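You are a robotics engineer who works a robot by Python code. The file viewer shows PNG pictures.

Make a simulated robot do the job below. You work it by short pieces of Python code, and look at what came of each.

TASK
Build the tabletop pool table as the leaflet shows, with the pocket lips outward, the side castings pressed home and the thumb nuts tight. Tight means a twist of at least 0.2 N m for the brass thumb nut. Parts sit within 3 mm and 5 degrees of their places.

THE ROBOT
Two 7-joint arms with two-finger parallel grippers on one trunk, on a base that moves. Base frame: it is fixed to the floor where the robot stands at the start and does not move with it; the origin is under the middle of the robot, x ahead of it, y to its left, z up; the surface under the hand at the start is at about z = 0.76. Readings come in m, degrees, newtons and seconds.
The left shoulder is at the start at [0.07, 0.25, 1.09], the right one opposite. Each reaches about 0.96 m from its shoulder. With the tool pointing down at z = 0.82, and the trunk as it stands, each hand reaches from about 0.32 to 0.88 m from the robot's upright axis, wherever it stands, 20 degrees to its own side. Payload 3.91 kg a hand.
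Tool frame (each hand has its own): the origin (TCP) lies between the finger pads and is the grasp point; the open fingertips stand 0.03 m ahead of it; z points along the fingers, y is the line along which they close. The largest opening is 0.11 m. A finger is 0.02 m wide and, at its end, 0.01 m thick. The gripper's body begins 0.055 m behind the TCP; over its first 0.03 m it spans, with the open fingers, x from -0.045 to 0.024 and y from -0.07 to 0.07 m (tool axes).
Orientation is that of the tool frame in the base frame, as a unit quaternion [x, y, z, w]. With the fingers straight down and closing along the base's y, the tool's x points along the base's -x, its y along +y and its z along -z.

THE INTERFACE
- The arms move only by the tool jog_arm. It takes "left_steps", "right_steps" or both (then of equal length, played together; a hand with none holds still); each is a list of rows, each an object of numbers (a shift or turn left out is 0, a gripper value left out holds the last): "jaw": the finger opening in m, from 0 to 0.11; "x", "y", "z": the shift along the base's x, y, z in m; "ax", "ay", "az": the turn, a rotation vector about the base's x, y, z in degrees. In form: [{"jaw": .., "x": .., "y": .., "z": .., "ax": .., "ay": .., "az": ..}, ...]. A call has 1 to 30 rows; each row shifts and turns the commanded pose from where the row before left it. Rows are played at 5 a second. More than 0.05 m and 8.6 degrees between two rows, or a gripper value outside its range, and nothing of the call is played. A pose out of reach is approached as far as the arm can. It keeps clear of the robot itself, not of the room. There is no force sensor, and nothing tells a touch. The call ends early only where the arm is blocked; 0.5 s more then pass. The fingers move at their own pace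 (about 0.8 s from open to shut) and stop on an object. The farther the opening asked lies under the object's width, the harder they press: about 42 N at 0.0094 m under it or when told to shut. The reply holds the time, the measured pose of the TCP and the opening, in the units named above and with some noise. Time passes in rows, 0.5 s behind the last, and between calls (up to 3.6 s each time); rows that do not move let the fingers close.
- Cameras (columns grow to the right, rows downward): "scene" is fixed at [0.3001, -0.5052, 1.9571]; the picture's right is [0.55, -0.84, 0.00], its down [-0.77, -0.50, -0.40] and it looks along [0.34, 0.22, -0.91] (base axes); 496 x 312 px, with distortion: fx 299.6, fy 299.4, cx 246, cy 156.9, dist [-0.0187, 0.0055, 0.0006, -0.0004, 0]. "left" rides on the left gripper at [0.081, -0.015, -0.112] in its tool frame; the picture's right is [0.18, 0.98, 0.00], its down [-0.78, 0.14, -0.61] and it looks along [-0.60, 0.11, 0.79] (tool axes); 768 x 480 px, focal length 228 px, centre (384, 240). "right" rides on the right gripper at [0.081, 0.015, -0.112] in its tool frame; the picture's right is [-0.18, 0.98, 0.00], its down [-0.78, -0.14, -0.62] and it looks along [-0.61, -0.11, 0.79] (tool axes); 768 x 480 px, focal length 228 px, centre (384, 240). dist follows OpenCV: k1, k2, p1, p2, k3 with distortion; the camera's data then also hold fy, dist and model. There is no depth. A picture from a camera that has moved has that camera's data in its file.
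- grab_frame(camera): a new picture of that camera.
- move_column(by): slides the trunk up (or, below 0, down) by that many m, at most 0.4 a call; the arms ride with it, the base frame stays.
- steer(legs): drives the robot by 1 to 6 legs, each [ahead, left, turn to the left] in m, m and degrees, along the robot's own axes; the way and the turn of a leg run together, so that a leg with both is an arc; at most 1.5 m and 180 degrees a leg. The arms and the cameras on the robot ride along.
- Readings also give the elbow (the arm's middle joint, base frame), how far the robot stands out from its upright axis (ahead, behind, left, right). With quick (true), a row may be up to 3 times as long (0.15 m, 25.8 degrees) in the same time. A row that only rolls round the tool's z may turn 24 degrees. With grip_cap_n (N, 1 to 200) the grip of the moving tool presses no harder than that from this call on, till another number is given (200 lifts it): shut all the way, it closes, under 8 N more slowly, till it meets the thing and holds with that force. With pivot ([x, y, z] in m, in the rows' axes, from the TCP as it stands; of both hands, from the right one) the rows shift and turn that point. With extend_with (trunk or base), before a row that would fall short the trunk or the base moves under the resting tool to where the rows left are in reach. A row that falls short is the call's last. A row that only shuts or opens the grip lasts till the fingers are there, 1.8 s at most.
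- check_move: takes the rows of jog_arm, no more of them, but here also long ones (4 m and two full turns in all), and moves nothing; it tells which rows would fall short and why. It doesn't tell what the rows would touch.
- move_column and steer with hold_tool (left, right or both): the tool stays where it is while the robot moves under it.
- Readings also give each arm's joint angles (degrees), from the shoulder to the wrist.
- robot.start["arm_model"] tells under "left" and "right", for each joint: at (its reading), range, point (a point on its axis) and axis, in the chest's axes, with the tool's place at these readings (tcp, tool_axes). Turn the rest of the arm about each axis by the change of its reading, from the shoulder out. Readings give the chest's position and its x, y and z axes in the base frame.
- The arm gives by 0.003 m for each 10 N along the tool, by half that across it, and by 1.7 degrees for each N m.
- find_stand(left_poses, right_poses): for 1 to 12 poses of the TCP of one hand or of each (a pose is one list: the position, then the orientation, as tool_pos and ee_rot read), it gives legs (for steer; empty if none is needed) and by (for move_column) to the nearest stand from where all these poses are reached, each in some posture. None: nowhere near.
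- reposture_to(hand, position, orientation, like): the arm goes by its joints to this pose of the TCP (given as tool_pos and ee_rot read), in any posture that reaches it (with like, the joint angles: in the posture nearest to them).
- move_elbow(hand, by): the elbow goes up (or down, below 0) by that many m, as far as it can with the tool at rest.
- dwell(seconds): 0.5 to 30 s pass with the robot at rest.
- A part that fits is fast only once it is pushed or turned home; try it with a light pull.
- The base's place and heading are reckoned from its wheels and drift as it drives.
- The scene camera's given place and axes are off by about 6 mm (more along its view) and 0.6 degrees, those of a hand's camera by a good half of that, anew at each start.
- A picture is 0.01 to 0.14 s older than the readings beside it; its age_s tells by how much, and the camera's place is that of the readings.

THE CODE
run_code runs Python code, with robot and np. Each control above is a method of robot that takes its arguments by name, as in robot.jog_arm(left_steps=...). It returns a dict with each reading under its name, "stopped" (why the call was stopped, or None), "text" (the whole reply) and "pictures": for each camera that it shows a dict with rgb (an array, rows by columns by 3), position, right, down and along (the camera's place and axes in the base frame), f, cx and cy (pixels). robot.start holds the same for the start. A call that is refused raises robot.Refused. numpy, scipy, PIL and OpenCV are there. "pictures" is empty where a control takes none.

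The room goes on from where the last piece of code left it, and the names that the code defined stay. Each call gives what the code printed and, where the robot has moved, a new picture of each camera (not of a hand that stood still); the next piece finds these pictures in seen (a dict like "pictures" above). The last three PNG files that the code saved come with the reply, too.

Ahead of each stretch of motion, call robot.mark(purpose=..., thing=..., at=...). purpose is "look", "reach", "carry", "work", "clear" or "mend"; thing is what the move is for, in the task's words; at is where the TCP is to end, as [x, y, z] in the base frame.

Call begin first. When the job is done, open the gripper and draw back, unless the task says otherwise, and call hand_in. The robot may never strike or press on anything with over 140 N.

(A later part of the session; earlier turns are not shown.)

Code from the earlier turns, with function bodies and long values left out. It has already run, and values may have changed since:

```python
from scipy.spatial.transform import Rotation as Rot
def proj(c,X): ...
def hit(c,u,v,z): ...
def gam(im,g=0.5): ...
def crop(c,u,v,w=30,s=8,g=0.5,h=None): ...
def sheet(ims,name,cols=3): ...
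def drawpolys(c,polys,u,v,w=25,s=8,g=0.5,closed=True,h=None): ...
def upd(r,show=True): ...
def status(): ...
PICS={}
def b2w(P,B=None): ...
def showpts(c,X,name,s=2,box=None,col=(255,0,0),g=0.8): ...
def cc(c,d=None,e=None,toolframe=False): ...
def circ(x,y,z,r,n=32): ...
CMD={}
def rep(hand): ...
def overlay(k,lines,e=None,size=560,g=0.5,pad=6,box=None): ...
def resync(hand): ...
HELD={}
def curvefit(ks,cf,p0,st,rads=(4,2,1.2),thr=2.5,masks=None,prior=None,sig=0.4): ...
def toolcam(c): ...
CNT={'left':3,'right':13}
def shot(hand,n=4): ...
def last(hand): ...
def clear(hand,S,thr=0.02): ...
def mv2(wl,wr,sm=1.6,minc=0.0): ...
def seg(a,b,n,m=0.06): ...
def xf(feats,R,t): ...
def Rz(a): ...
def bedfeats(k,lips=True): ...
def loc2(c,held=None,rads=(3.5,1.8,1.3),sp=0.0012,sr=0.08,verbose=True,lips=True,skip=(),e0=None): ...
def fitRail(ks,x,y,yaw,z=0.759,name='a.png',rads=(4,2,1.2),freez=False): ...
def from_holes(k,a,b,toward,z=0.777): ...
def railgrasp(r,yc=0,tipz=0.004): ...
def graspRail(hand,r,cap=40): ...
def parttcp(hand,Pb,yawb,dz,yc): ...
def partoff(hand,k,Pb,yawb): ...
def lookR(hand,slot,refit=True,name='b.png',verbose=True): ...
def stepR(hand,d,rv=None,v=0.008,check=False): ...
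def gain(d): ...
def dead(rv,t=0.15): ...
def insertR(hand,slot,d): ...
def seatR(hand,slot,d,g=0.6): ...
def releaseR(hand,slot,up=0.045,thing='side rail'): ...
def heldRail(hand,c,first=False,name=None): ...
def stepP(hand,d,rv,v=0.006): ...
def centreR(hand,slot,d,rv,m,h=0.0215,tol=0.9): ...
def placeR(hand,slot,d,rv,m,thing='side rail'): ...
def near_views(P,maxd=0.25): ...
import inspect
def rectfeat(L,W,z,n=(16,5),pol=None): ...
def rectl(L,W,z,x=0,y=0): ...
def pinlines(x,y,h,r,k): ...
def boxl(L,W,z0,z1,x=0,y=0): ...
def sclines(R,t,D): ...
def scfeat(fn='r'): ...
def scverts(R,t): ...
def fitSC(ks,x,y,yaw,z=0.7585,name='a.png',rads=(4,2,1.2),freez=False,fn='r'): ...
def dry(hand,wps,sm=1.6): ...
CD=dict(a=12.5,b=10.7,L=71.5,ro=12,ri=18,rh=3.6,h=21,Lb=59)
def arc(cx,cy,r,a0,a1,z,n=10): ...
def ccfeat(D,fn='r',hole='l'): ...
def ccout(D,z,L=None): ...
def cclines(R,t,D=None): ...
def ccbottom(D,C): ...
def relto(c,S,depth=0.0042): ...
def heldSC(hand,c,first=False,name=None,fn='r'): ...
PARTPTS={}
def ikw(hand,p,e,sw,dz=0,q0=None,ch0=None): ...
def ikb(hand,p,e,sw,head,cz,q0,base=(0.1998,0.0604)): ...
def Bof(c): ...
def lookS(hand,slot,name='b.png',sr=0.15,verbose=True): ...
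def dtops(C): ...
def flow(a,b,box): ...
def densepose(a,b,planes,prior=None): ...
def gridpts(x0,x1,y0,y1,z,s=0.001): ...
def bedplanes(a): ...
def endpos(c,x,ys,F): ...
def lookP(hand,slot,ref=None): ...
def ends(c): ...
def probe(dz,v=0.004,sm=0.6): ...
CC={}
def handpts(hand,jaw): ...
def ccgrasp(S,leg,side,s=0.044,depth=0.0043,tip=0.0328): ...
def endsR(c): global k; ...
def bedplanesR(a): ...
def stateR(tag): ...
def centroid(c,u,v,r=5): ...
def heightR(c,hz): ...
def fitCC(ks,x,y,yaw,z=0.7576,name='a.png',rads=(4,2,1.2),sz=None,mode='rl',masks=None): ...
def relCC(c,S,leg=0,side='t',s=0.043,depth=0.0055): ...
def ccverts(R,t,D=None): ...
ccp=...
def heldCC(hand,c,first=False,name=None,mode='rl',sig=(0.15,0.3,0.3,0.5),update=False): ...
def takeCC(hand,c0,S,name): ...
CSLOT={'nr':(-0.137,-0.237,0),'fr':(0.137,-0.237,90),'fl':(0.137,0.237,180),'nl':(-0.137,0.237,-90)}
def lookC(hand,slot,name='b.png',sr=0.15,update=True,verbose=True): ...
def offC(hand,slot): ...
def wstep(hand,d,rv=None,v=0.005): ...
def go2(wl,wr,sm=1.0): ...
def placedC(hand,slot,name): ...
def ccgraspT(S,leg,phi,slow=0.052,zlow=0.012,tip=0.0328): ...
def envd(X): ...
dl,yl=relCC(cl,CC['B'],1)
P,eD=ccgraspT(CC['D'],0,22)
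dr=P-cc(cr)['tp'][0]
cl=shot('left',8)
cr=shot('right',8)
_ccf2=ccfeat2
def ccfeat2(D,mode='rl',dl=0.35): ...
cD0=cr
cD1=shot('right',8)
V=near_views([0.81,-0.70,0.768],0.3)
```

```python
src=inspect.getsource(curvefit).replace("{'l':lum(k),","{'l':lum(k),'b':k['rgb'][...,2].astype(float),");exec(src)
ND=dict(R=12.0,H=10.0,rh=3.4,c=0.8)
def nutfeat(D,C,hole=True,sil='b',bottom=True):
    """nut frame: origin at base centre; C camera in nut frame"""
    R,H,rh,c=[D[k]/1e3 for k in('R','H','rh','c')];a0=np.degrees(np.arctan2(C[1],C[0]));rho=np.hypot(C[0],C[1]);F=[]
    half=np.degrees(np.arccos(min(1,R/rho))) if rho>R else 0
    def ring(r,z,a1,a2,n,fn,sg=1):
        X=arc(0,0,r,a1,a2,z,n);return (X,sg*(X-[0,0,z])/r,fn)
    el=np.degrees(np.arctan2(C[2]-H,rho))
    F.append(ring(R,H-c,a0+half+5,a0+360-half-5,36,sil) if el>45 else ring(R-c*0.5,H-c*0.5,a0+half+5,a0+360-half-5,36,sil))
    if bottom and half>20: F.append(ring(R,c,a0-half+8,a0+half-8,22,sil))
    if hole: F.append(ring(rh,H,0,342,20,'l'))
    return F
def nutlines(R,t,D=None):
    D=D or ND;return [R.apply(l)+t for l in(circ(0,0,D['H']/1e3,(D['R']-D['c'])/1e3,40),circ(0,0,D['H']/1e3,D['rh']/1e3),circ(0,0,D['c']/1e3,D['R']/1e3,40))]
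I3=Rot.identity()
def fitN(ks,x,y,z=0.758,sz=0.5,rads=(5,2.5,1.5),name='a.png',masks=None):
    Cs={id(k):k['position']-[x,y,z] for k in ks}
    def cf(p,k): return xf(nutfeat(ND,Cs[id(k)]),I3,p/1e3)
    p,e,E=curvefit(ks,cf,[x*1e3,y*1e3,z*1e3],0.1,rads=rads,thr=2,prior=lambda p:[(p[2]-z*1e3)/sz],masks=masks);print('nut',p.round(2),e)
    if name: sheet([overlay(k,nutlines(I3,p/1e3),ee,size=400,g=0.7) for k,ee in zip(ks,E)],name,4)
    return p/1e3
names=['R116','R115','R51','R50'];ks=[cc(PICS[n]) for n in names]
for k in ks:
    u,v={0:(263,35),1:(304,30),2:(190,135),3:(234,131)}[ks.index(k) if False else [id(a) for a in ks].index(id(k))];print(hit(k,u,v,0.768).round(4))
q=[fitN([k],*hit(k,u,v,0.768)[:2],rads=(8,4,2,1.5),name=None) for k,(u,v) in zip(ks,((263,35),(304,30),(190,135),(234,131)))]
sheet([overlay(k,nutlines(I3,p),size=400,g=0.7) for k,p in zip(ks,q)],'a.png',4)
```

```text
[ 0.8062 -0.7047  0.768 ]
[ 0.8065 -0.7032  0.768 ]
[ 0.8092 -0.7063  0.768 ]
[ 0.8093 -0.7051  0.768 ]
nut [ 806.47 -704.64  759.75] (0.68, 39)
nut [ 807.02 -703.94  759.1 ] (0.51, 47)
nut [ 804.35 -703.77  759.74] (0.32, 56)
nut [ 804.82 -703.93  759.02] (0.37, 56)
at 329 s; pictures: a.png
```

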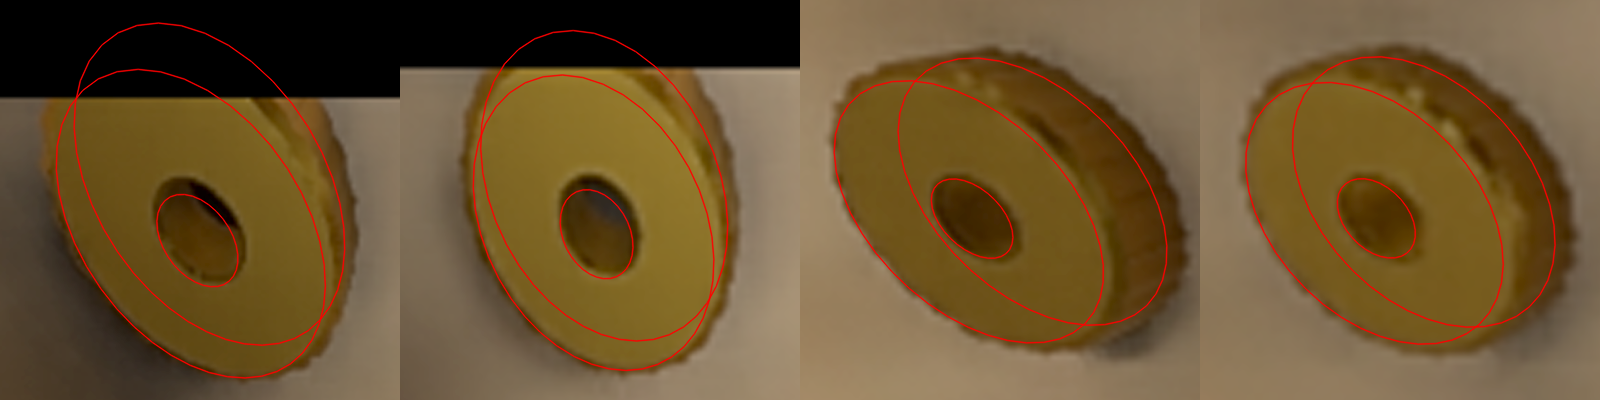

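```python
import inspect
print(HELD, CD, CSLOT, CC)
print(status())
```

```text
{'right': {'R': Rotation.from_matrix(array([[ 0.99997311, -0.00577554, -0.00451929],
                            [-0.00582989, -0.99990971, -0.01210755],
                            [-0.00444895,  0.01213357, -0.99991649]])), 't': array([-0.04385, -0.00085,  0.0491 ]), 'anchor': (Rotation.from_matrix(array([[ 0.99997311, -0.00577554, -0.00451929],
                            [-0.00582989, -0.99990971, -0.01210755],
                            [-0.00444895,  0.01213357, -0.99991649]])), array([-0.04385, -0.00085,  0.0491 ])), 'pic': {'position': array([ 0.7905, -0.5994,  0.9201]), 'right': array([-0.9861,  0.1659, -0.0025]), 'down': array([0.129 , 0.7758, 0.6178]), 'along': array([ 0.1045,  0.6089, -0.7864]), 'f': 228.0, 'cx': 384.0, 'cy': 240.0, 'age_s': 0.04, 'rgb': array([[[142, 113,  75],
        [143, 114,  76],
        [142, 114,  76],
        ...,
        [157, 131,  97],
        [157, 132,  98],
        [156, 130,  96]],

       [[140, 111,  73],
        [140, 112,  74],
        [141, 113,  75],
        ...,
        [157, 132,  97],
        [157, 132,  97],
        [156, 131,  97]],

       [[139, 110,  72],
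        [141, 112,  74],
        [142, 114,  76],
        ...,
        [158, 132,  98],
        [157, 132,  97],
        [157, 131,  97]],

       ...,

       [[ 76,  68,  58],
        [ 76,  68,  58],
        [ 76,  68,  58],
        ...,
        [ 51,  30,  22],
        [ 51,  30,  22],
        [ 51,  29,  22]],

       [[ 76,  68,  58],
        [ 76,  68,  58],
        [ 76,  68,  59],
        ...,
        [ 52,  30,  22],
        [ 51,  30,  22],
        [ 51,  28,  22]],

       [[ 75,  67,  58],
        [ 76,  68,  59],
        [ 76,  68,  59],
        ...,
        [ 52,  30,  23],
        [ 52,  30,  22],
        [ 51,  29,  22]]], shape=(480, 768, 3), dtype=uint8), 'cam': 'right', 'tool': (array([ 0.8064, -0.5176,  0.808 ]), Rotation.from_matrix(array([[ 0.011318  , -0.99992698,  0.00423512],
                            [-0.99993498, -0.011312  ,  0.00143838],
                            [-0.00139037, -0.00425113, -0.99999   ]]))), 'gap': 0.0228, 'q': [48.3, 58.8, -78.2, 56.0, 85.9, -57.6, -89.8]}}, 'left': {'R': Rotation.from_matrix(array([[ 0.00087457,  0.99998644, -0.00513303],
                            [ 0.99995929, -0.00082843,  0.0089847 ],
                            [ 0.00898033, -0.00514068, -0.99994646]])), 't': array([-0.04365431,  0.00092213,  0.0476219 ]), 'anchor': (Rotation.from_matrix(array([[ 0.00087457,  0.99998644, -0.00513303],
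                            [ 0.99995929, -0.00082843,  0.0089847 ],
                            [ 0.00898033, -0.00514068, -0.99994646]])), array([-0.04365431,  0.00092213,  0.0476219 ])), 'pic': {'position': array([0.7676, 0.2515, 0.9163]), 'right': array([-0.0117,  0.9999,  0.0034]), 'down': array([0.789 , 0.0072, 0.6143]), 'along': array([ 0.6142,  0.01  , -0.7891]), 'f': 228.0, 'cx': 384.0, 'cy': 240.0, 'age_s': 0.017, 'rgb': array([[[218, 192, 140],
        [218, 192, 140],
        [218, 193, 140],
        ...,
        [157, 129,  94],
        [154, 126,  92],
        [153, 124,  91]],

       [[217, 191, 140],
        [218, 192, 140],
        [218, 192, 140],
        ...,
        [150, 122,  89],
        [148, 120,  87],
        [145, 118,  85]],

       [[217, 191, 139],
        [217, 191, 140],
        [218, 192, 140],
        ...,
        [148, 120,  87],
        [144, 117,  85],
        [141, 114,  82]],

       ...,

       [[ 90,  80,  70],
        [ 90,  81,  70],
        [ 91,  81,  70],
        ...,
        [146, 132, 120],
        [146, 133, 120],
        [146, 133, 121]],

       [[ 90,  81,  70],
        [ 90,  80,  70],
        [ 90,  81,  70],
        ...,
        [147, 133, 121],
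        [146, 133, 121],
        [146, 132, 121]],

       [[ 90,  80,  70],
        [ 90,  81,  70],
        [ 90,  81,  70],
        ...,
        [146, 133, 121],
        [147, 133, 121],
        [146, 132, 121]]], shape=(480, 768, 3), dtype=uint8), 'cam': 'left', 'tool': (array([0.8481, 0.2544, 0.804 ]), Rotation.from_matrix(array([[-0.98587296,  0.16748659, -0.00165753],
                            [ 0.16747858,  0.98586696,  0.00415584],
                            [ 0.00233015,  0.00381953, -0.99998999]]))), 'gap': 0.023, 'q': [73.6, 28.4, -83.1, 81.2, 75.7, -86.7, 38.0]}}} {'a': 13, 'b': 11, 'L': 71.4, 'ro': 12.4, 'ri': 21.4, 'rh': 3.6, 'h': 21, 'Lb': 57} {'nr': (-0.137, -0.237, 0), 'fr': (0.137, -0.237, 90), 'fl': (0.137, 0.237, 180), 'nl': (-0.137, 0.237, -90)} {'A': array([ 0.84704687,  0.04688555,  0.7570515 , 93.44917417]), 'B': array([ 0.89060108,  0.24821921,  0.75699868, 80.18881756]), 'C': array([  0.80602068,  -0.47378111,   0.75917026, -89.69596107]), 'D': array([  0.95700996,  -0.70129274,   0.75853677, 173.47746542])}
left [0.8481 0.2544 0.804 ] [-9.64 -0.13  0.22] gap 0.023 q [73.6, 28.4, -83.1, 81.2, 75.7, -86.7, 38.0] elb [0.583, 0.5162, 1.0228]
right [ 0.9001 -0.6929  0.8044] [-7.14 21.94  0.1 ] gap 0.0228 q [66.1, 63.7, -71.2, 36.6, 93.4, -58.8, -19.2] elb [0.5015, -0.5188, 1.05]
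t 328.8 chest [0.2056, 0.0582, 1.1227] base [0.2012, 0.0614, 4.8] out [0.717, 0.29, 0.498, 0.862]
None
at 329 s; pictures: none, as the robot has not moved
```

```python
S=CC['D'];p,R=cc(cD0)['tp'];Rh=R.inv()*Rz(S[3]);t=R.inv().apply(S[:3]-p)
print(Rh.as_matrix().round(3),(t*1e3).round(2))
p1,R1=cc(cD1)['tp'];print((R1.inv()*Rz(S[3])).as_matrix().round(3),(R1.inv().apply(S[:3]-p1)*1e3).round(2))
legs=[Rh.apply(v) for v in([1,0,0],[0,1,0])];i=int(np.argmax([abs(v[0]) for v in legs]));print(i,legs[i])
mid=Rh.apply([0.043,-0.001,0.021] if i==0 else [-0.001,0.043,0.021])+t;print(mid*1e3)
k=toolcam(cD1)
sheet([overlay(k,cclines(Rh,t)[:2],None,size=640,g=0.7),overlay(toolcam(cD0),cclines(Rh,t)[:2],None,size=640,g=0.7),gam(cD1['rgb'],0.7)],'a.png',2)
```

```text
[[ 0.928 -0.013 -0.373]
 [-0.011 -1.     0.006]
 [-0.373 -0.001 -0.928]] [-35.99  -1.53  63.81]
[[ 0.928 -0.01  -0.374]
 [-0.01  -1.     0.002]
 [-0.374  0.002 -0.928]] [-36.21  -1.36  64.03]
0 [ 0.92759982 -0.01137592 -0.37340215]
[-3.93509582 -0.89282458 28.27210166]
at 329 s; pictures: a.png
```

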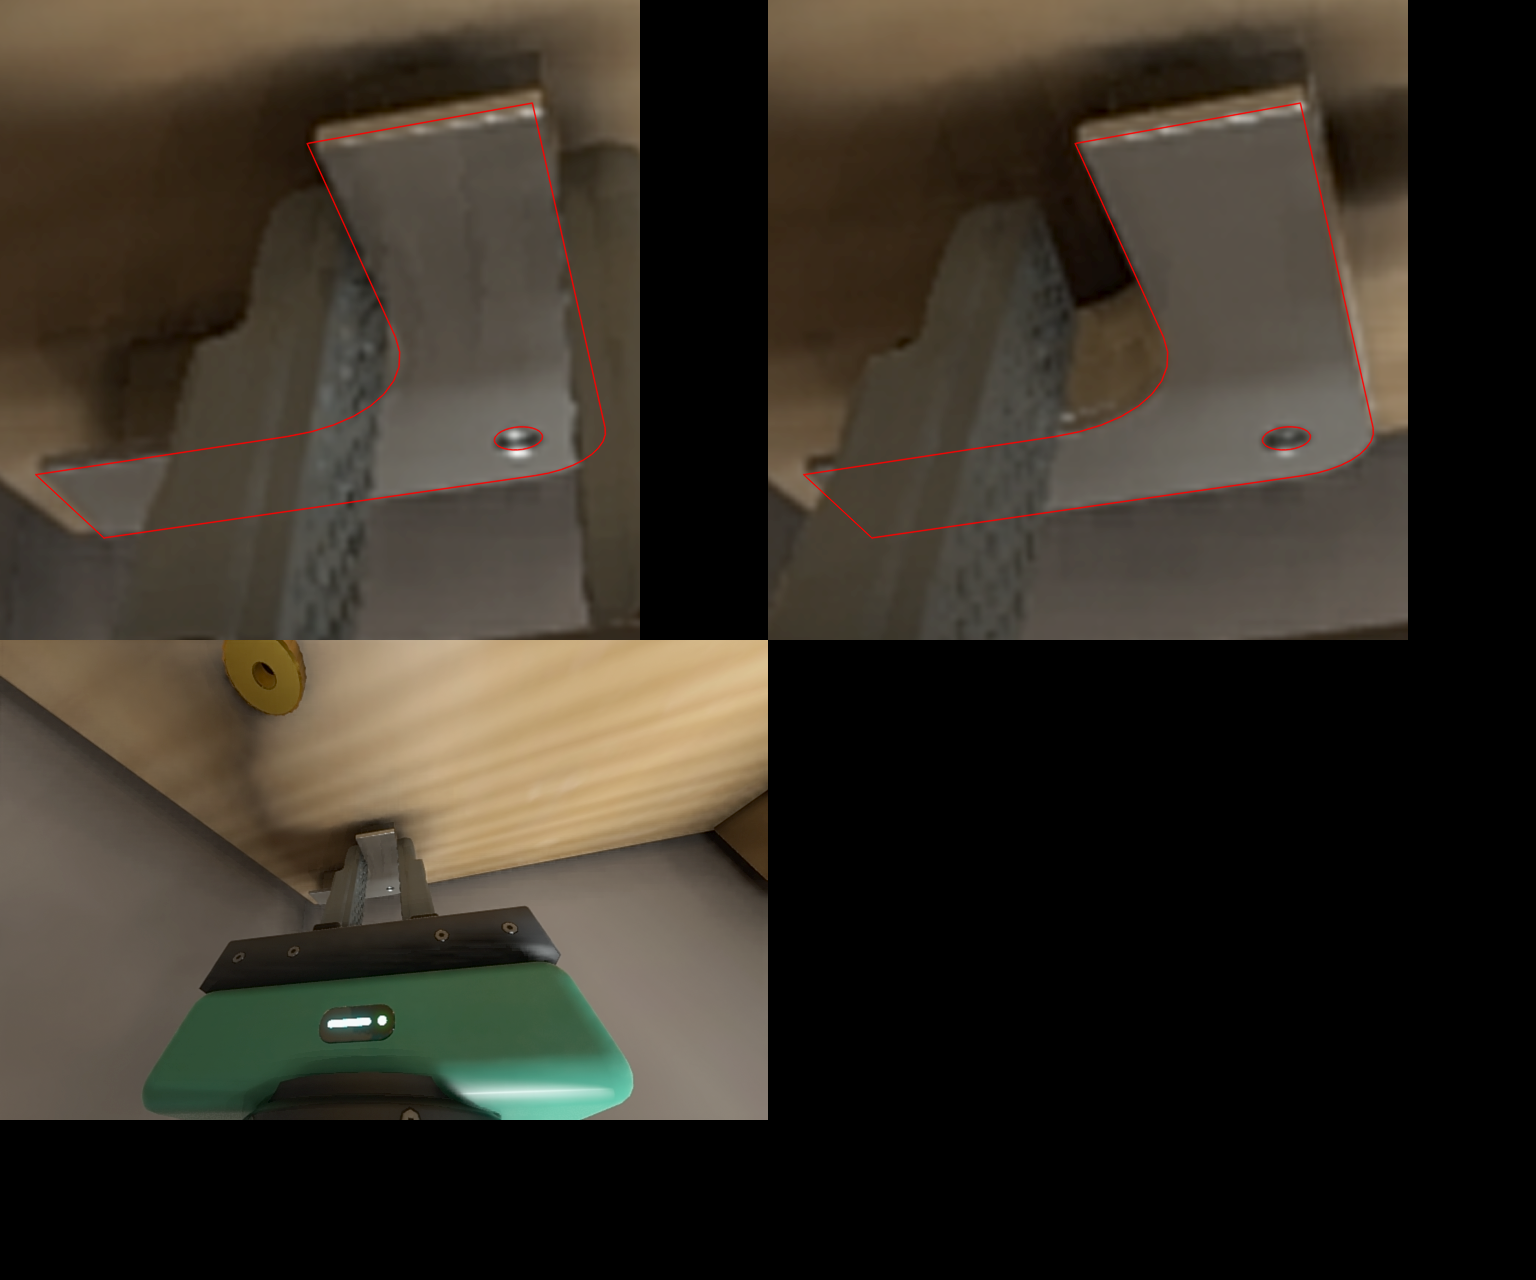

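```python
S=CC['D'];p,R=cc(cD0)['tp'];Rh=R.inv()*Rz(S[3]);t=R.inv().apply(S[:3]-p)
v=Rh.apply([1,0,0]);mid=Rh.apply([0.043,-0.001,0.021])+t
Q=Rot.from_rotvec(-np.arcsin(v[1])*Rh.apply([0,0,-1]));Rh2=Q*Rh;print(Rh2.as_matrix().round(4));t2=Q.apply(t-mid)+mid;t2[1]+=-mid[1]-0.0005;print(t2*1e3)
HELD['right']=dict(R=Rh2,t=t2);heldCC('right',cD1,True,'a.png',mode='T');PARTPTS['right']=ccp;HELD['right']['pic']=cD1
print(HELD['right']['R'].as_matrix().round(4))
print(parttcp('right',CSLOT['fr'][:2],90,0.041,-91));print(parttcp('right',CSLOT['fr'][:2],90,0.0,-91))
print(parttcp('left',CSLOT['nl'][:2],-90,0.041,-181))
```

```text
[[ 0.9277 -0.0022 -0.3734]
 [-0.     -1.      0.0059]
 [-0.3734 -0.0055 -0.9277]]
[-35.98725585  -1.62424111  63.80230176]
hole in hand [-36.67  -1.51  64.48] change [-0.75 -0.13  0.59 -0.23  0.13 -0.18] (0.16, 38)
[[ 0.9269 -0.0053 -0.3754]
 [-0.0043 -1.      0.0034]
 [-0.3754 -0.0015 -0.9269]]
(array([ 0.73073306, -0.39192582,  0.91503253]), array([-91.57,  22.05,   0.21]))
(array([ 0.73073306, -0.39192582,  0.87403253]), array([-91.57,  22.05,   0.21]))
(array([0.5081298 , 0.03013116, 0.91641578]), array([-181.29,    0.29,    0.51]))
at 329 s; pictures: a.png
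```

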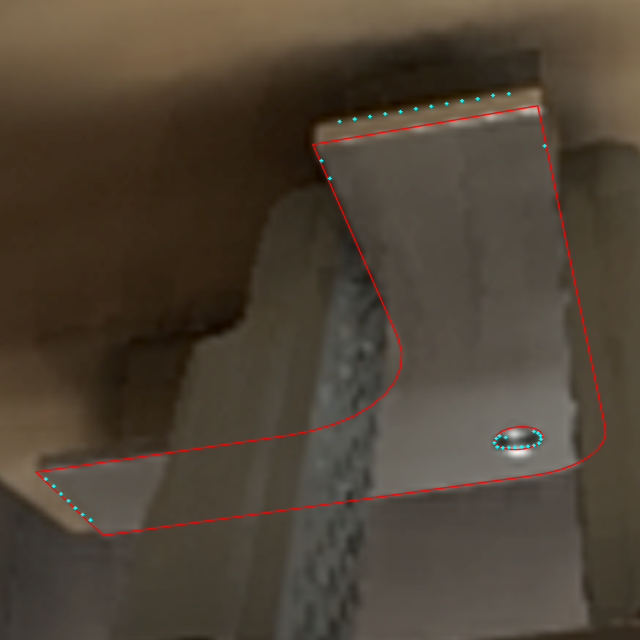

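```python
H=HELD['right'];H['t']=np.array([-0.0363,-0.00155,0.0641]);H['anchor']=(H['R'],H['t'].copy())
for h,s,yc in(('right','fr',-91),('left','nl',-181)):
    p,e=parttcp(h,CSLOT[s][:2],CSLOT[s][2],0.0,yc)
    for j in(0.024,0.044): clear(h,np.r_[p,e,j])
```

```text
clear: {'tip-bed': (11.6, 0), 'tip-rail': (3.7, 0), 'finger-rail': (15.8, 0), 'part-bed': (-0.0, 0), 'part-stud': (-1.6, 0), 'part-rail': (-0.0, 0)} of 1
clear: {'tip-bed': (11.5, 0), 'tip-rail': (3.7, 0), 'finger-rail': (15.7, 0), 'part-bed': (-0.0, 0), 'part-stud': (-1.6, 0), 'part-rail': (-0.0, 0)} of 1
clear: {'tip-bed': (14.2, 0), 'tip-rail': (8.8, 0), 'part-bed': (-0.0, 0), 'part-stud': (-1.6, 0), 'part-rail': (-0.0, 0)} of 1
clear: {'tip-bed': (14.5, 0), 'tip-rail': (8.8, 0), 'part-bed': (-0.0, 0), 'part-stud': (-1.6, 0), 'part-rail': (-0.0, 0)} of 1
at 329 s; pictures: none, as the robot has not moved
```

```python
pl,el=parttcp('left',CSLOT['nl'][:2],-90,0.041,-181);pr,er=parttcp('right',CSLOT['fr'][:2],90,0.041,-91)
resync('left');resync('right')
wl=[dict(d=[0,0,0.05],v=0.025),dict(p=[0.78,0.21,0.93],e=[-40,0,0]),dict(p=pl+[0,0.005,0.025],e=el),dict(p=pl,v=0.012)]
wr=[dict(d=[-0.004,0,0.05],v=0.025),dict(p=[0.80,-0.62,0.925],e=[-40,22,0.1],v=0.035),dict(p=[0.735,-0.50,0.94],e=[-80,22,0.2],v=0.03),dict(p=pr+[0,-0.005,0.022],e=er,v=0.03),dict(p=pr,v=0.012)]
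a=dry('left',wl);b=dry('right',wr)
```

```text
clear: {'tip-bench': (12.9, 0), 'part-bench': (-2.1, 0), 'part-stud': (7.0, 28)} of 29
28 every row is in reach
clear: {'tip-bench': (12.2, 0), 'part-bench': (0.5, 0), 'part-stud': (7.0, 19)} of 20
19 every row is in reach
at 329 s; pictures: scene
```

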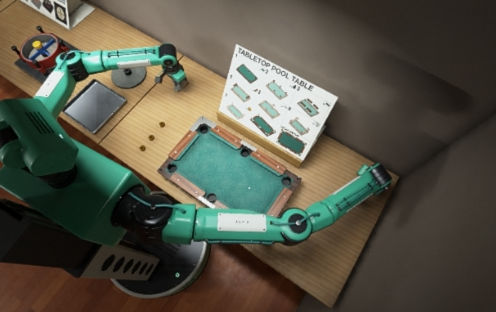

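```python
robot.mark(purpose='carry',thing='corner castings',at=[float(v) for v in pl])
mv2(wl,wr,minc=-0.003)
dl,rl=lookC('left','nl','a.png',update=False);dr_=None
c=shot('right',8);sheet([gam(c['rgb'],0.7),gam(last('left')['rgb'],0.7)],'b.png',2)
```

```text
clear: {'tip-bench': (12.9, 0), 'part-bench': (-2.1, 0), 'part-stud': (7.0, 28)} of 29
clear: {'tip-bench': (12.2, 0), 'part-bench': (0.5, 0), 'part-stud': (7.0, 19)} of 20
left [0.5057 0.0306 0.9154] [178.74   0.46   0.23] gap 0.023 | meas-cmd mm [-2.4  0.5 -1. ] deg [0.28 0.16 0.03] | elb [0.6404, 0.3749, 1.0666] q [81.9, 7.0, -87.0, 127.0, 84.9, -96.1, -66.5] t 334.8
right [ 0.7309 -0.3905  0.916 ] [-91.2   22.01   0.23] gap 0.0228 | meas-cmd mm [0.1 1.9 1.2] deg [ 0.04 -0.02  0.38] | elb [0.4427, -0.5535, 1.0919] q [73.2, 74.7, -75.0, 113.3, 68.9, -105.3, 131.6] t 334.8
hole in hand [-43.11   0.75  46.68] change [ 0.83 -0.17 -0.2   0.12 -0.97 -0.05] (0.09, 61)
loc 300 [ 0.02 -0.07  0.06] [ 2.33 -0.03  0.94] sd [0.22 0.08 0.32] mad 0.25 
hole-stud [-0.17  0.62 40.98] rot [0.31 0.09 0.09] tcp-cmd [-2.4  0.5 -1. ]
at 335 s; pictures: scene, right, left, a.png, b.png
```

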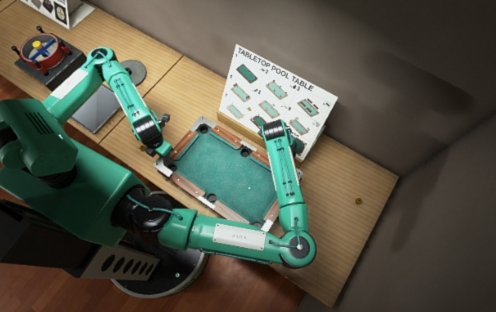

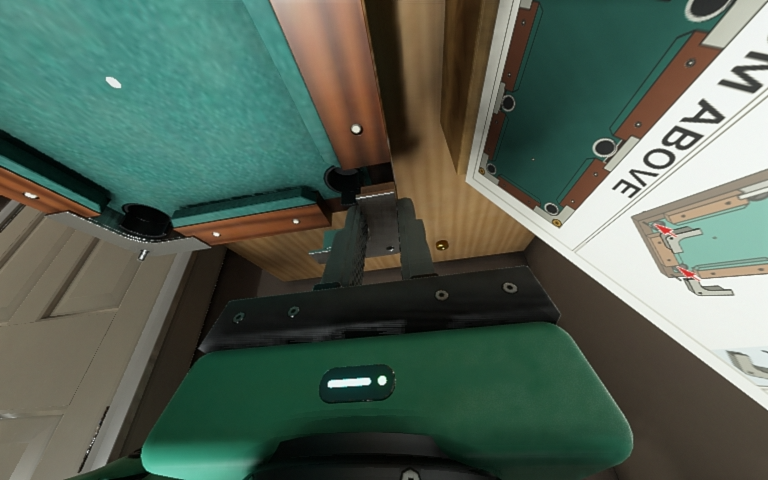

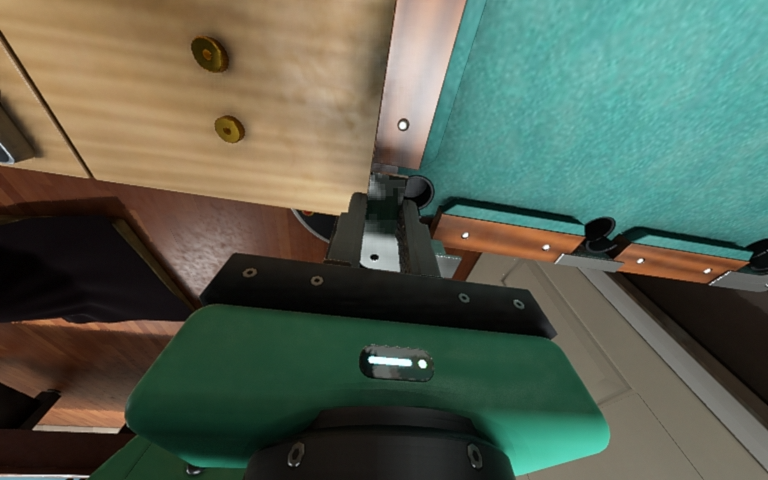

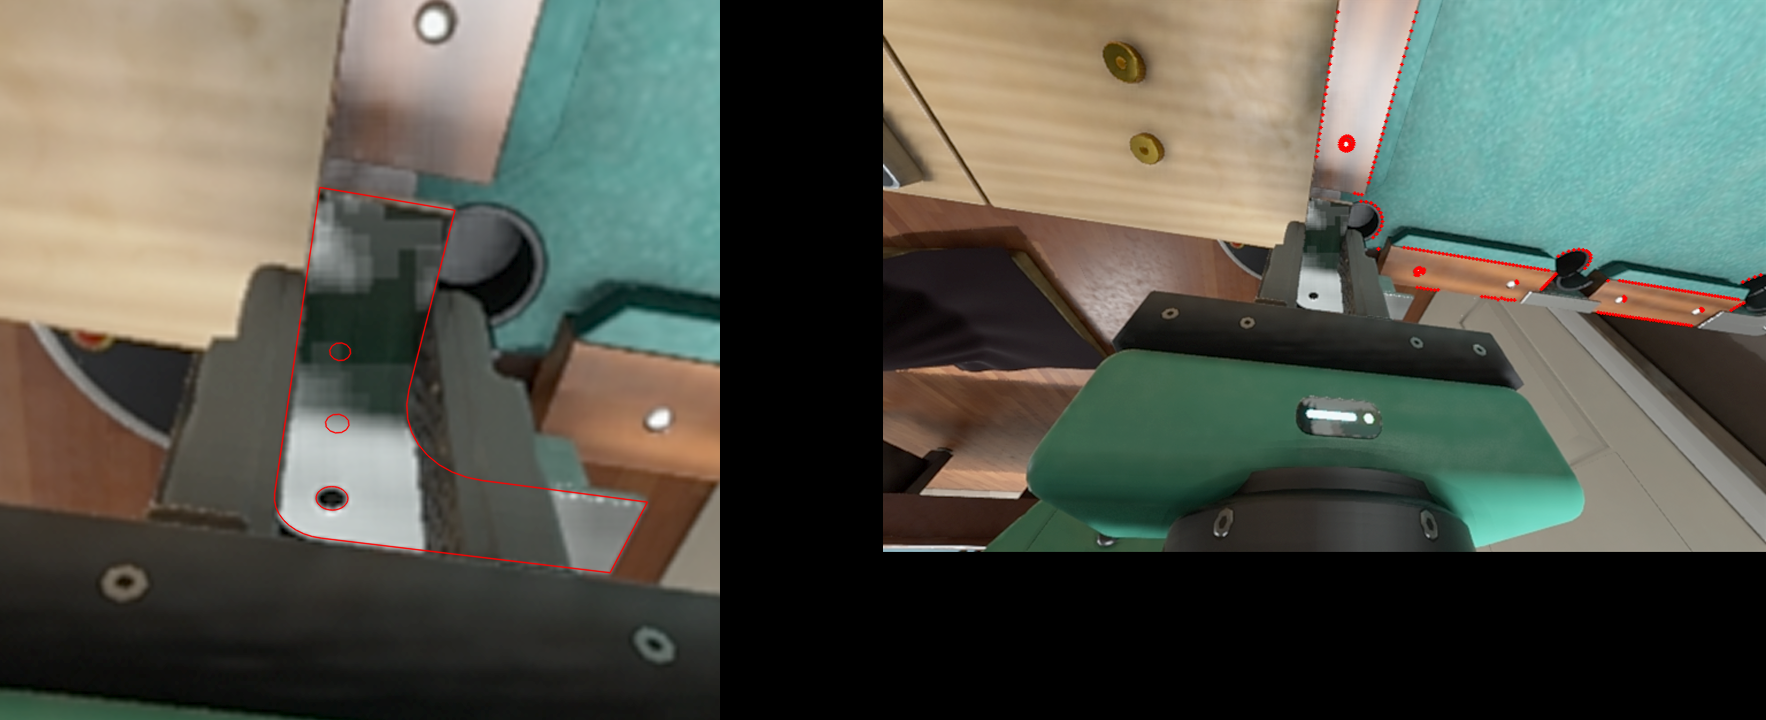

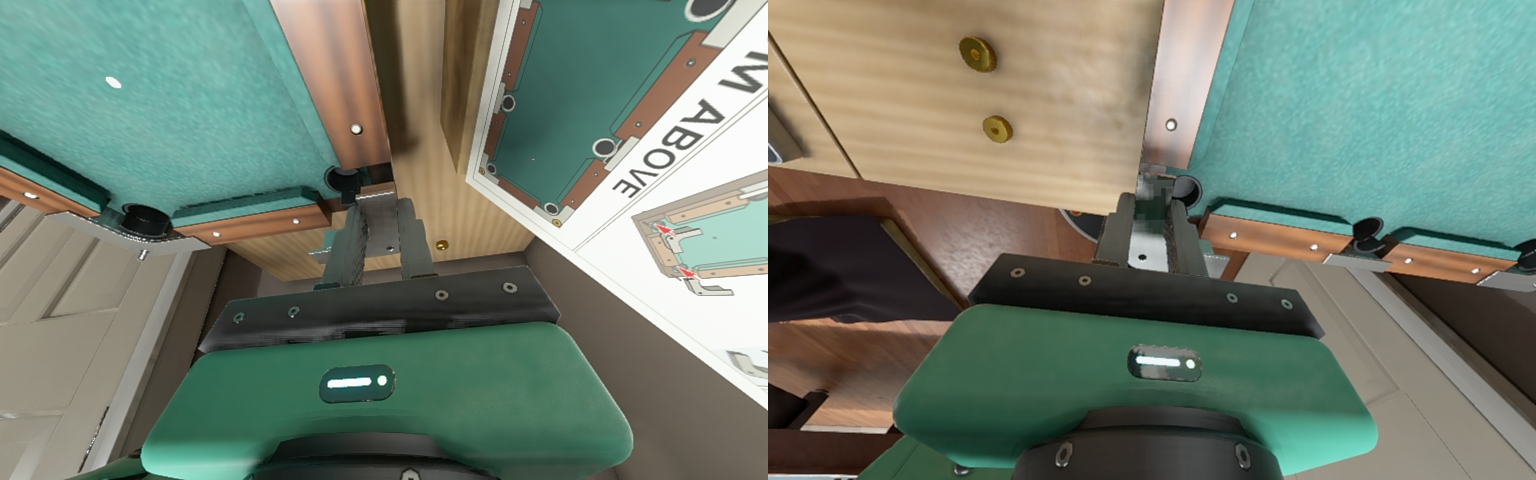

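```python
def lookC(hand,slot,name='b.png',sr=0.15,update=False,verbose=True,mode=None):
    mode=mode or('T' if hand=='right' else 'rl')
    c=shot(hand,6);H=HELD[hand];heldCC(hand,c,update=update,sig=(0.3,0.6,0.3,0.3),mode=mode);k=loc2(c,ccverts(H['R'],H['t']),verbose=verbose,sr=sr);x,y,yaw=CSLOT[slot];d,rv=partoff(hand,k,(x,y),yaw)
    p,R=k['tp'];print('hole-stud',(d*1e3).round(2),'rot',rv.round(2),'tcp-cmd',((c['tool'][0]-CMD[hand][:3])*1e3).round(1))
    if name:
        L=cclines(R*H['R'],p+R.apply(H['t']));u,v=proj(k,p+R.apply([0,0,0.03]));im=drawpolys(k,L[:2]+[b2w(circ(x,y,z,0.003,12)) for z in(0,0.034)],u,v+10,100,3.6,0.7)
        sheet([im,showpts(k,c['uv'],None,1.15,g=0.7)[:720]],name,2)
    return d,rv
dr_,rr_=lookC('right','fr','a.png')
```

```text
hole in hand [-36.62  -1.45  64.55] change [-0.66  0.14  0.09  0.06  0.56  0.  ] (0.11, 42)
loc 252 [-0.02 -0.1   0.04] [ 0.38  1.56 -0.2 ] sd [0.08 0.24 0.28] mad 0.31 
hole-stud [ 1.04  3.46 41.97] rot [ 0.01 -0.13  0.42] tcp-cmd [0.1 1.9 1.2]
at 335 s; pictures: a.png
```

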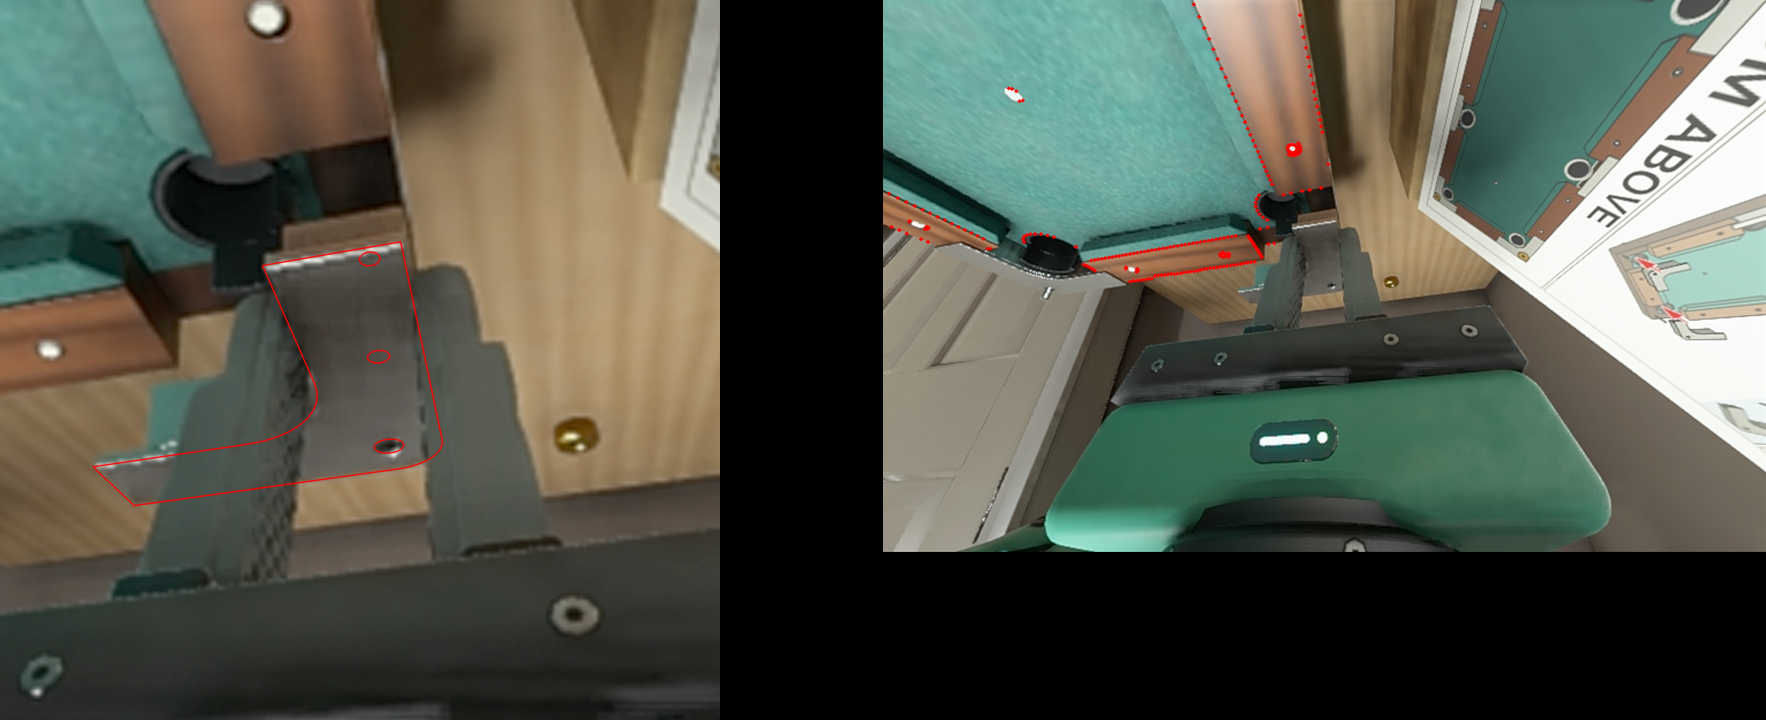

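```python
robot.mark(purpose='carry',thing='corner castings',at=[float(v) for v in pl-[0,0,0.041]])
wl=wstep('left',[-dl[0]*0.7,-dl[1]*0.7,0.0365-dl[2]]);wr=wstep('right',[-dr_[0]*0.8,-dr_[1]*0.8,0.0365-dr_[2]])
go2([wl],[wr])
dl,rl=lookC('left','nl','a.png');dr_,rr_=lookC('right','fr','b.png')
```

```text
left [0.509  0.0302 0.9125] [178.74   0.46   0.23] gap 0.023 | meas-cmd mm [3.2 0.  1.6] deg [-0. -0. -0.] | elb [0.6429, 0.3779, 1.0647] q [81.6, 7.1, -87.3, 126.8, 84.5, -95.9, -66.8] t 335.7
right [ 0.7304 -0.3954  0.9096] [-91.37  22.01   0.27] gap 0.0228 | meas-cmd mm [ 0.3 -2.1 -0.9] deg [-0.   -0.03 -0.16] | elb [0.4355, -0.5523, 1.0931] q [72.6, 75.2, -75.2, 113.0, 68.4, -104.4, 131.1] t 335.7
hole in hand [-43.13   0.76  46.68] change [ 0.83 -0.19 -0.16  0.14 -1.01 -0.09] (0.09, 63)
loc 293 [ 0.05 -0.03  0.06] [0.15 0.36 0.93] sd [0.22 0.08 0.31] mad 0.25 
hole-stud [ 0.92  0.64 38.11] rot [0.34 0.13 0.09] tcp-cmd [3.2 0.  1.6]
hole in hand [-36.38  -1.27  64.3 ] change [-0.18  0.13  0.09 -0.05  0.17 -0.18] (0.1, 45)
loc 238 [-0.08 -0.17  0.02] [0.07 0.56 0.6 ] sd [0.1  0.24 0.26] mad 0.36 
hole-stud [ 0.13 -2.47 36.41] rot [-0.04 -0.23  0.24] tcp-cmd [ 0.3 -2.1 -0.9]
at 336 s; pictures: scene, right, left, a.png, b.png
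```

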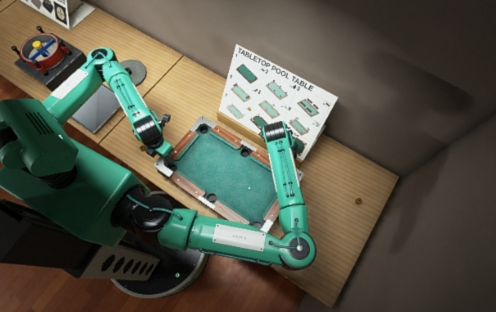

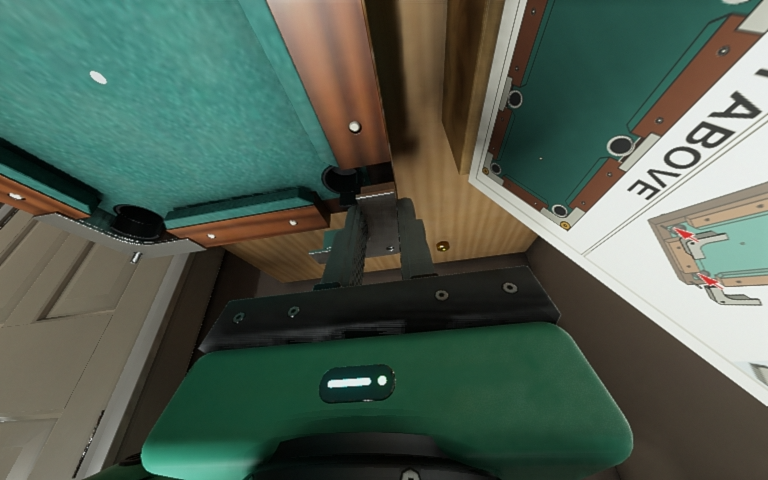

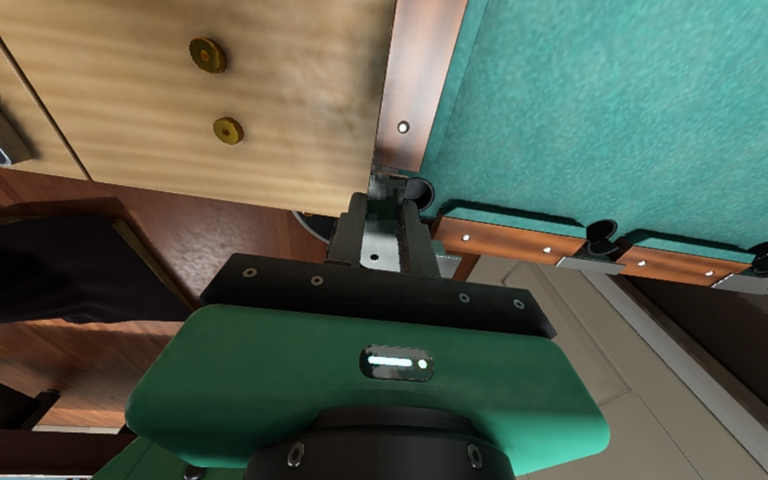

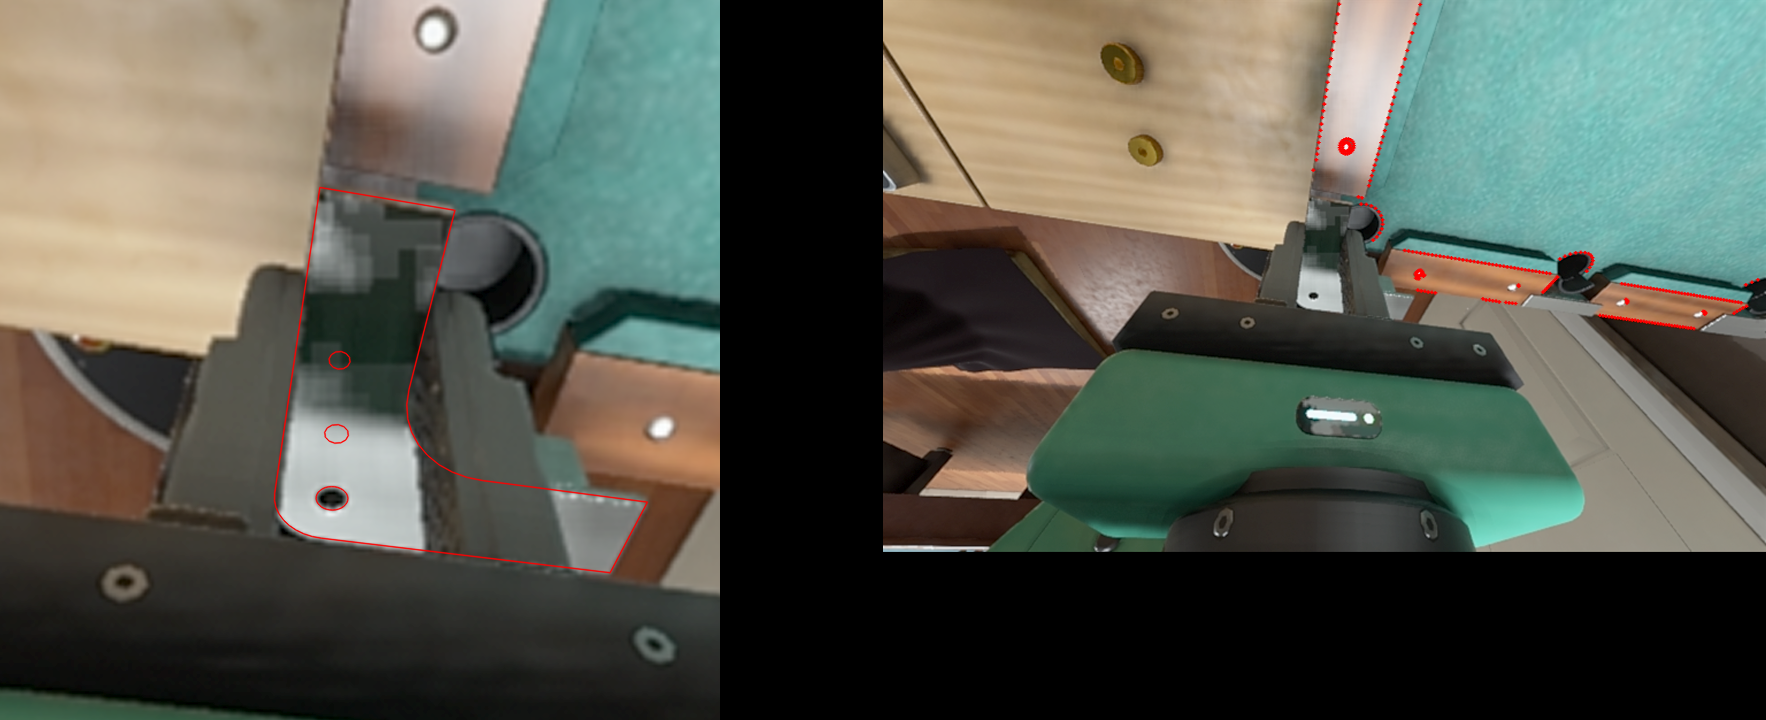

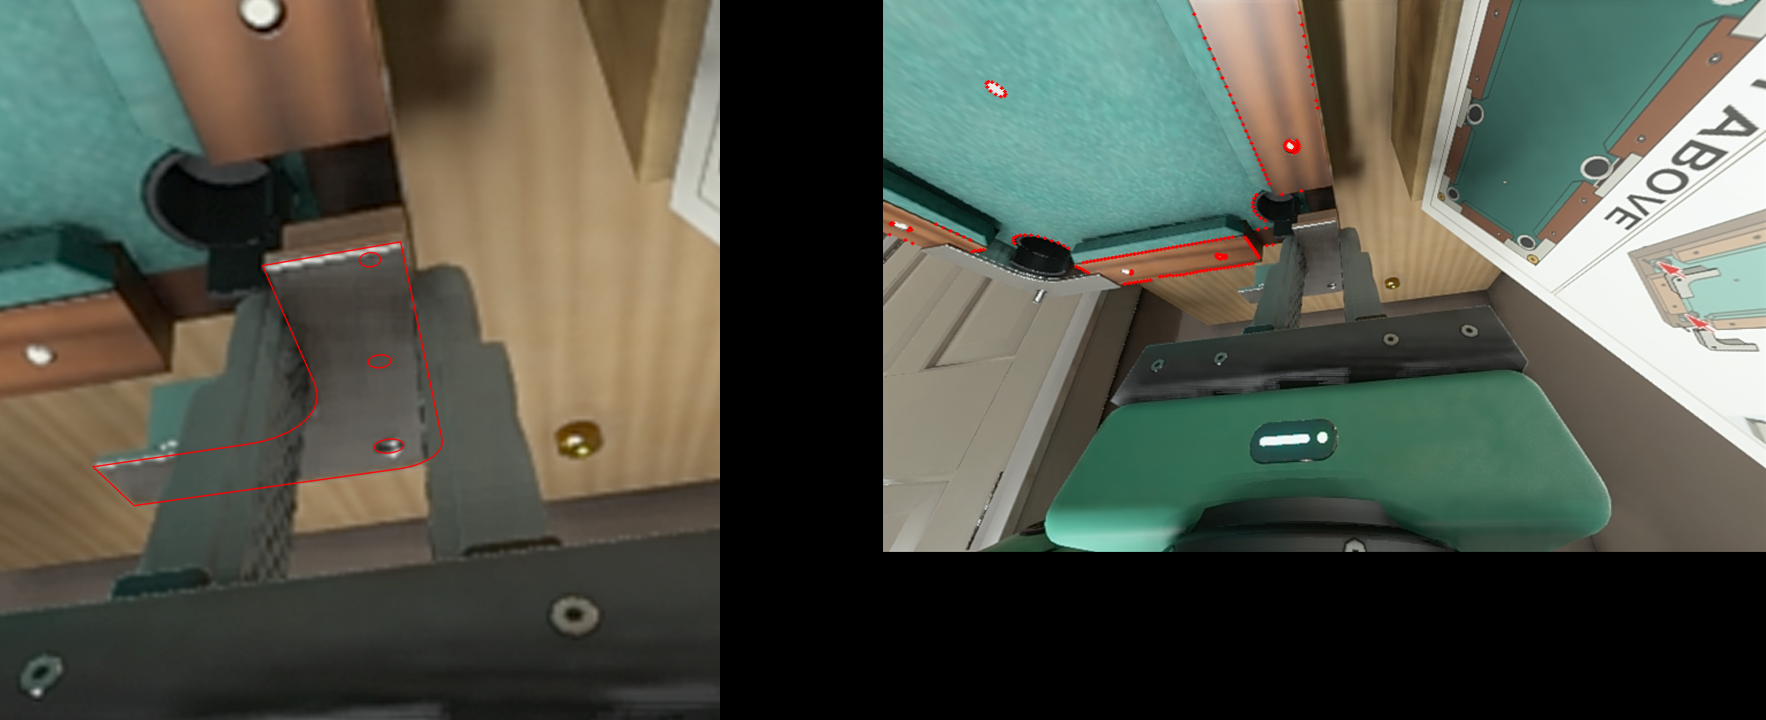

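```python
wl=wstep('left',[-0.0008,-0.0005,0.0357-dl[2]],v=0.003);wr=wstep('right',[-0.0001,0.0016,-0.0008],v=0.003)
go2([wl],[wr])
dl,rl=lookC('left','nl',None);dr_,rr_=lookC('right','fr',None)
```

```text
left [0.5072 0.0298 0.9089] [178.74   0.57   0.24] gap 0.023 | meas-cmd mm [-1.   0.1 -1.2] deg [-0.    0.11 -0.  ] | elb [0.6417, 0.3767, 1.0644] q [81.4, 6.9, -87.7, 126.8, 84.1, -95.7, -66.7] t 336.4
right [ 0.7307 -0.3945  0.9093] [-91.37  22.01   0.27] gap 0.0228 | meas-cmd mm [ 0.4 -0.7  0.5] deg [-0.  0. -0.] | elb [0.4394, -0.557, 1.0905] q [72.5, 75.1, -75.2, 113.1, 68.4, -104.4, 131.4] t 336.4
hole in hand [-43.09   0.68  46.61] change [ 0.86 -0.45 -0.25  0.01 -1.   -0.28] (0.14, 65)
loc 294 [ 0.05 -0.07  0.07] [ 1.34 -0.22  1.46] sd [0.21 0.07 0.31] mad 0.25 
hole-stud [ 0.24 -0.35 35.1 ] rot [0.34 0.2  0.1 ] tcp-cmd [-1.   0.1 -1.2]
hole in hand [-37.02  -1.61  65.01] change [-1.5   0.06  0.11  0.04  1.28  0.15] (0.12, 49)
loc 221 [ 0.07 -0.09  0.05] [0.09 1.33 0.28] sd [0.09 0.28 0.27] mad 0.26 
hole-stud [ 0.41 -0.69 35.65] rot [ 0.1  -0.14  0.27] tcp-cmd [ 0.4 -0.7  0.5]
at 336 s; pictures: scene, left
```

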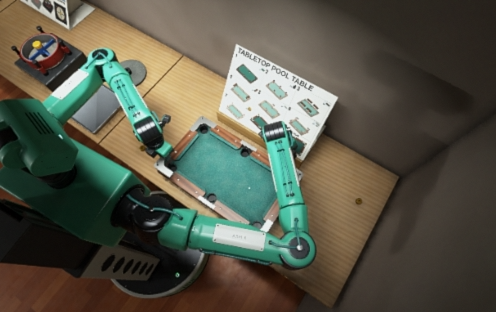

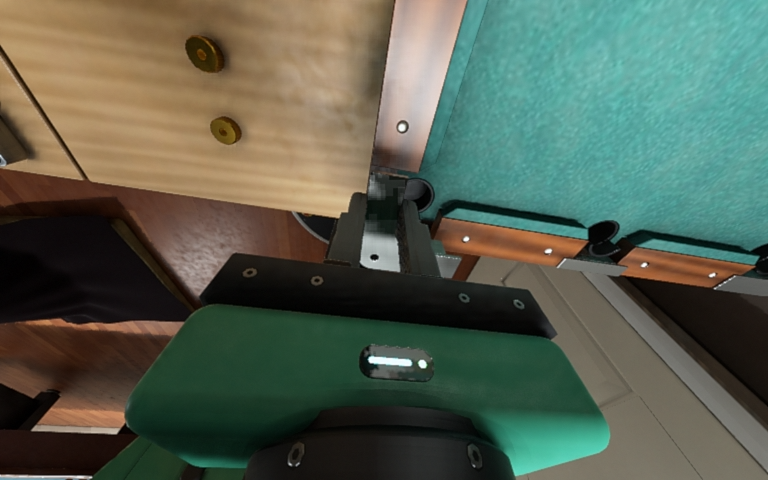

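```python
wl=wstep('left',[-0.0002,0.0002,-0.008],v=0.003);wr=wstep('right',[-0.0002,0.0005,-0.007],v=0.003)
go2([wl],[wr])
dl,rl=lookC('left','nl','a.png');dr_,rr_=lookC('right','fr','b.png')
```

```text
left [0.5061 0.0304 0.9016] [178.74   0.46   0.23] gap 0.023 | meas-cmd mm [-0.9  0.4  0.7] deg [ 0.   -0.11 -0.  ] | elb [0.6407, 0.3764, 1.0582] q [80.8, 7.1, -88.5, 126.9, 83.1, -95.3, -66.7] t 337.7
right [ 0.7305 -0.3945  0.9023] [-91.2   22.01   0.23] gap 0.0228 | meas-cmd mm [ 0.  -0.5  0. ] deg [-0.    0.03  0.16] | elb [0.4381, -0.5545, 1.0892] q [71.8, 75.1, -75.5, 113.0, 67.9, -103.6, 131.6] t 337.7
hole in hand [-43.15   0.72  46.68] change [ 0.8  -0.27 -0.2   0.03 -0.98 -0.1 ] (0.1, 65)
loc 283 [ 0.03 -0.05  0.06] [ 1.58 -0.25  1.91] sd [0.2  0.07 0.3 ] mad 0.26 
hole-stud [-0.54  0.21 28.18] rot [0.31 0.1  0.09] tcp-cmd [-0.9  0.4  0.7]
hole in hand [-37.01  -1.6   65.01] change [-1.5   0.11  0.1   0.14  1.3   0.12] (0.14, 51)
loc 218 [ 0.1  -0.03  0.14] [ 0.16  1.7  -0.32] sd [0.09 0.23 0.27] mad 0.30 
hole-stud [ 0.47 -0.31 28.02] rot [ 0.13 -0.05  0.52] tcp-cmd [ 0.  -0.5  0. ]
at 338 s; pictures: scene, right, left, a.png, b.png
```

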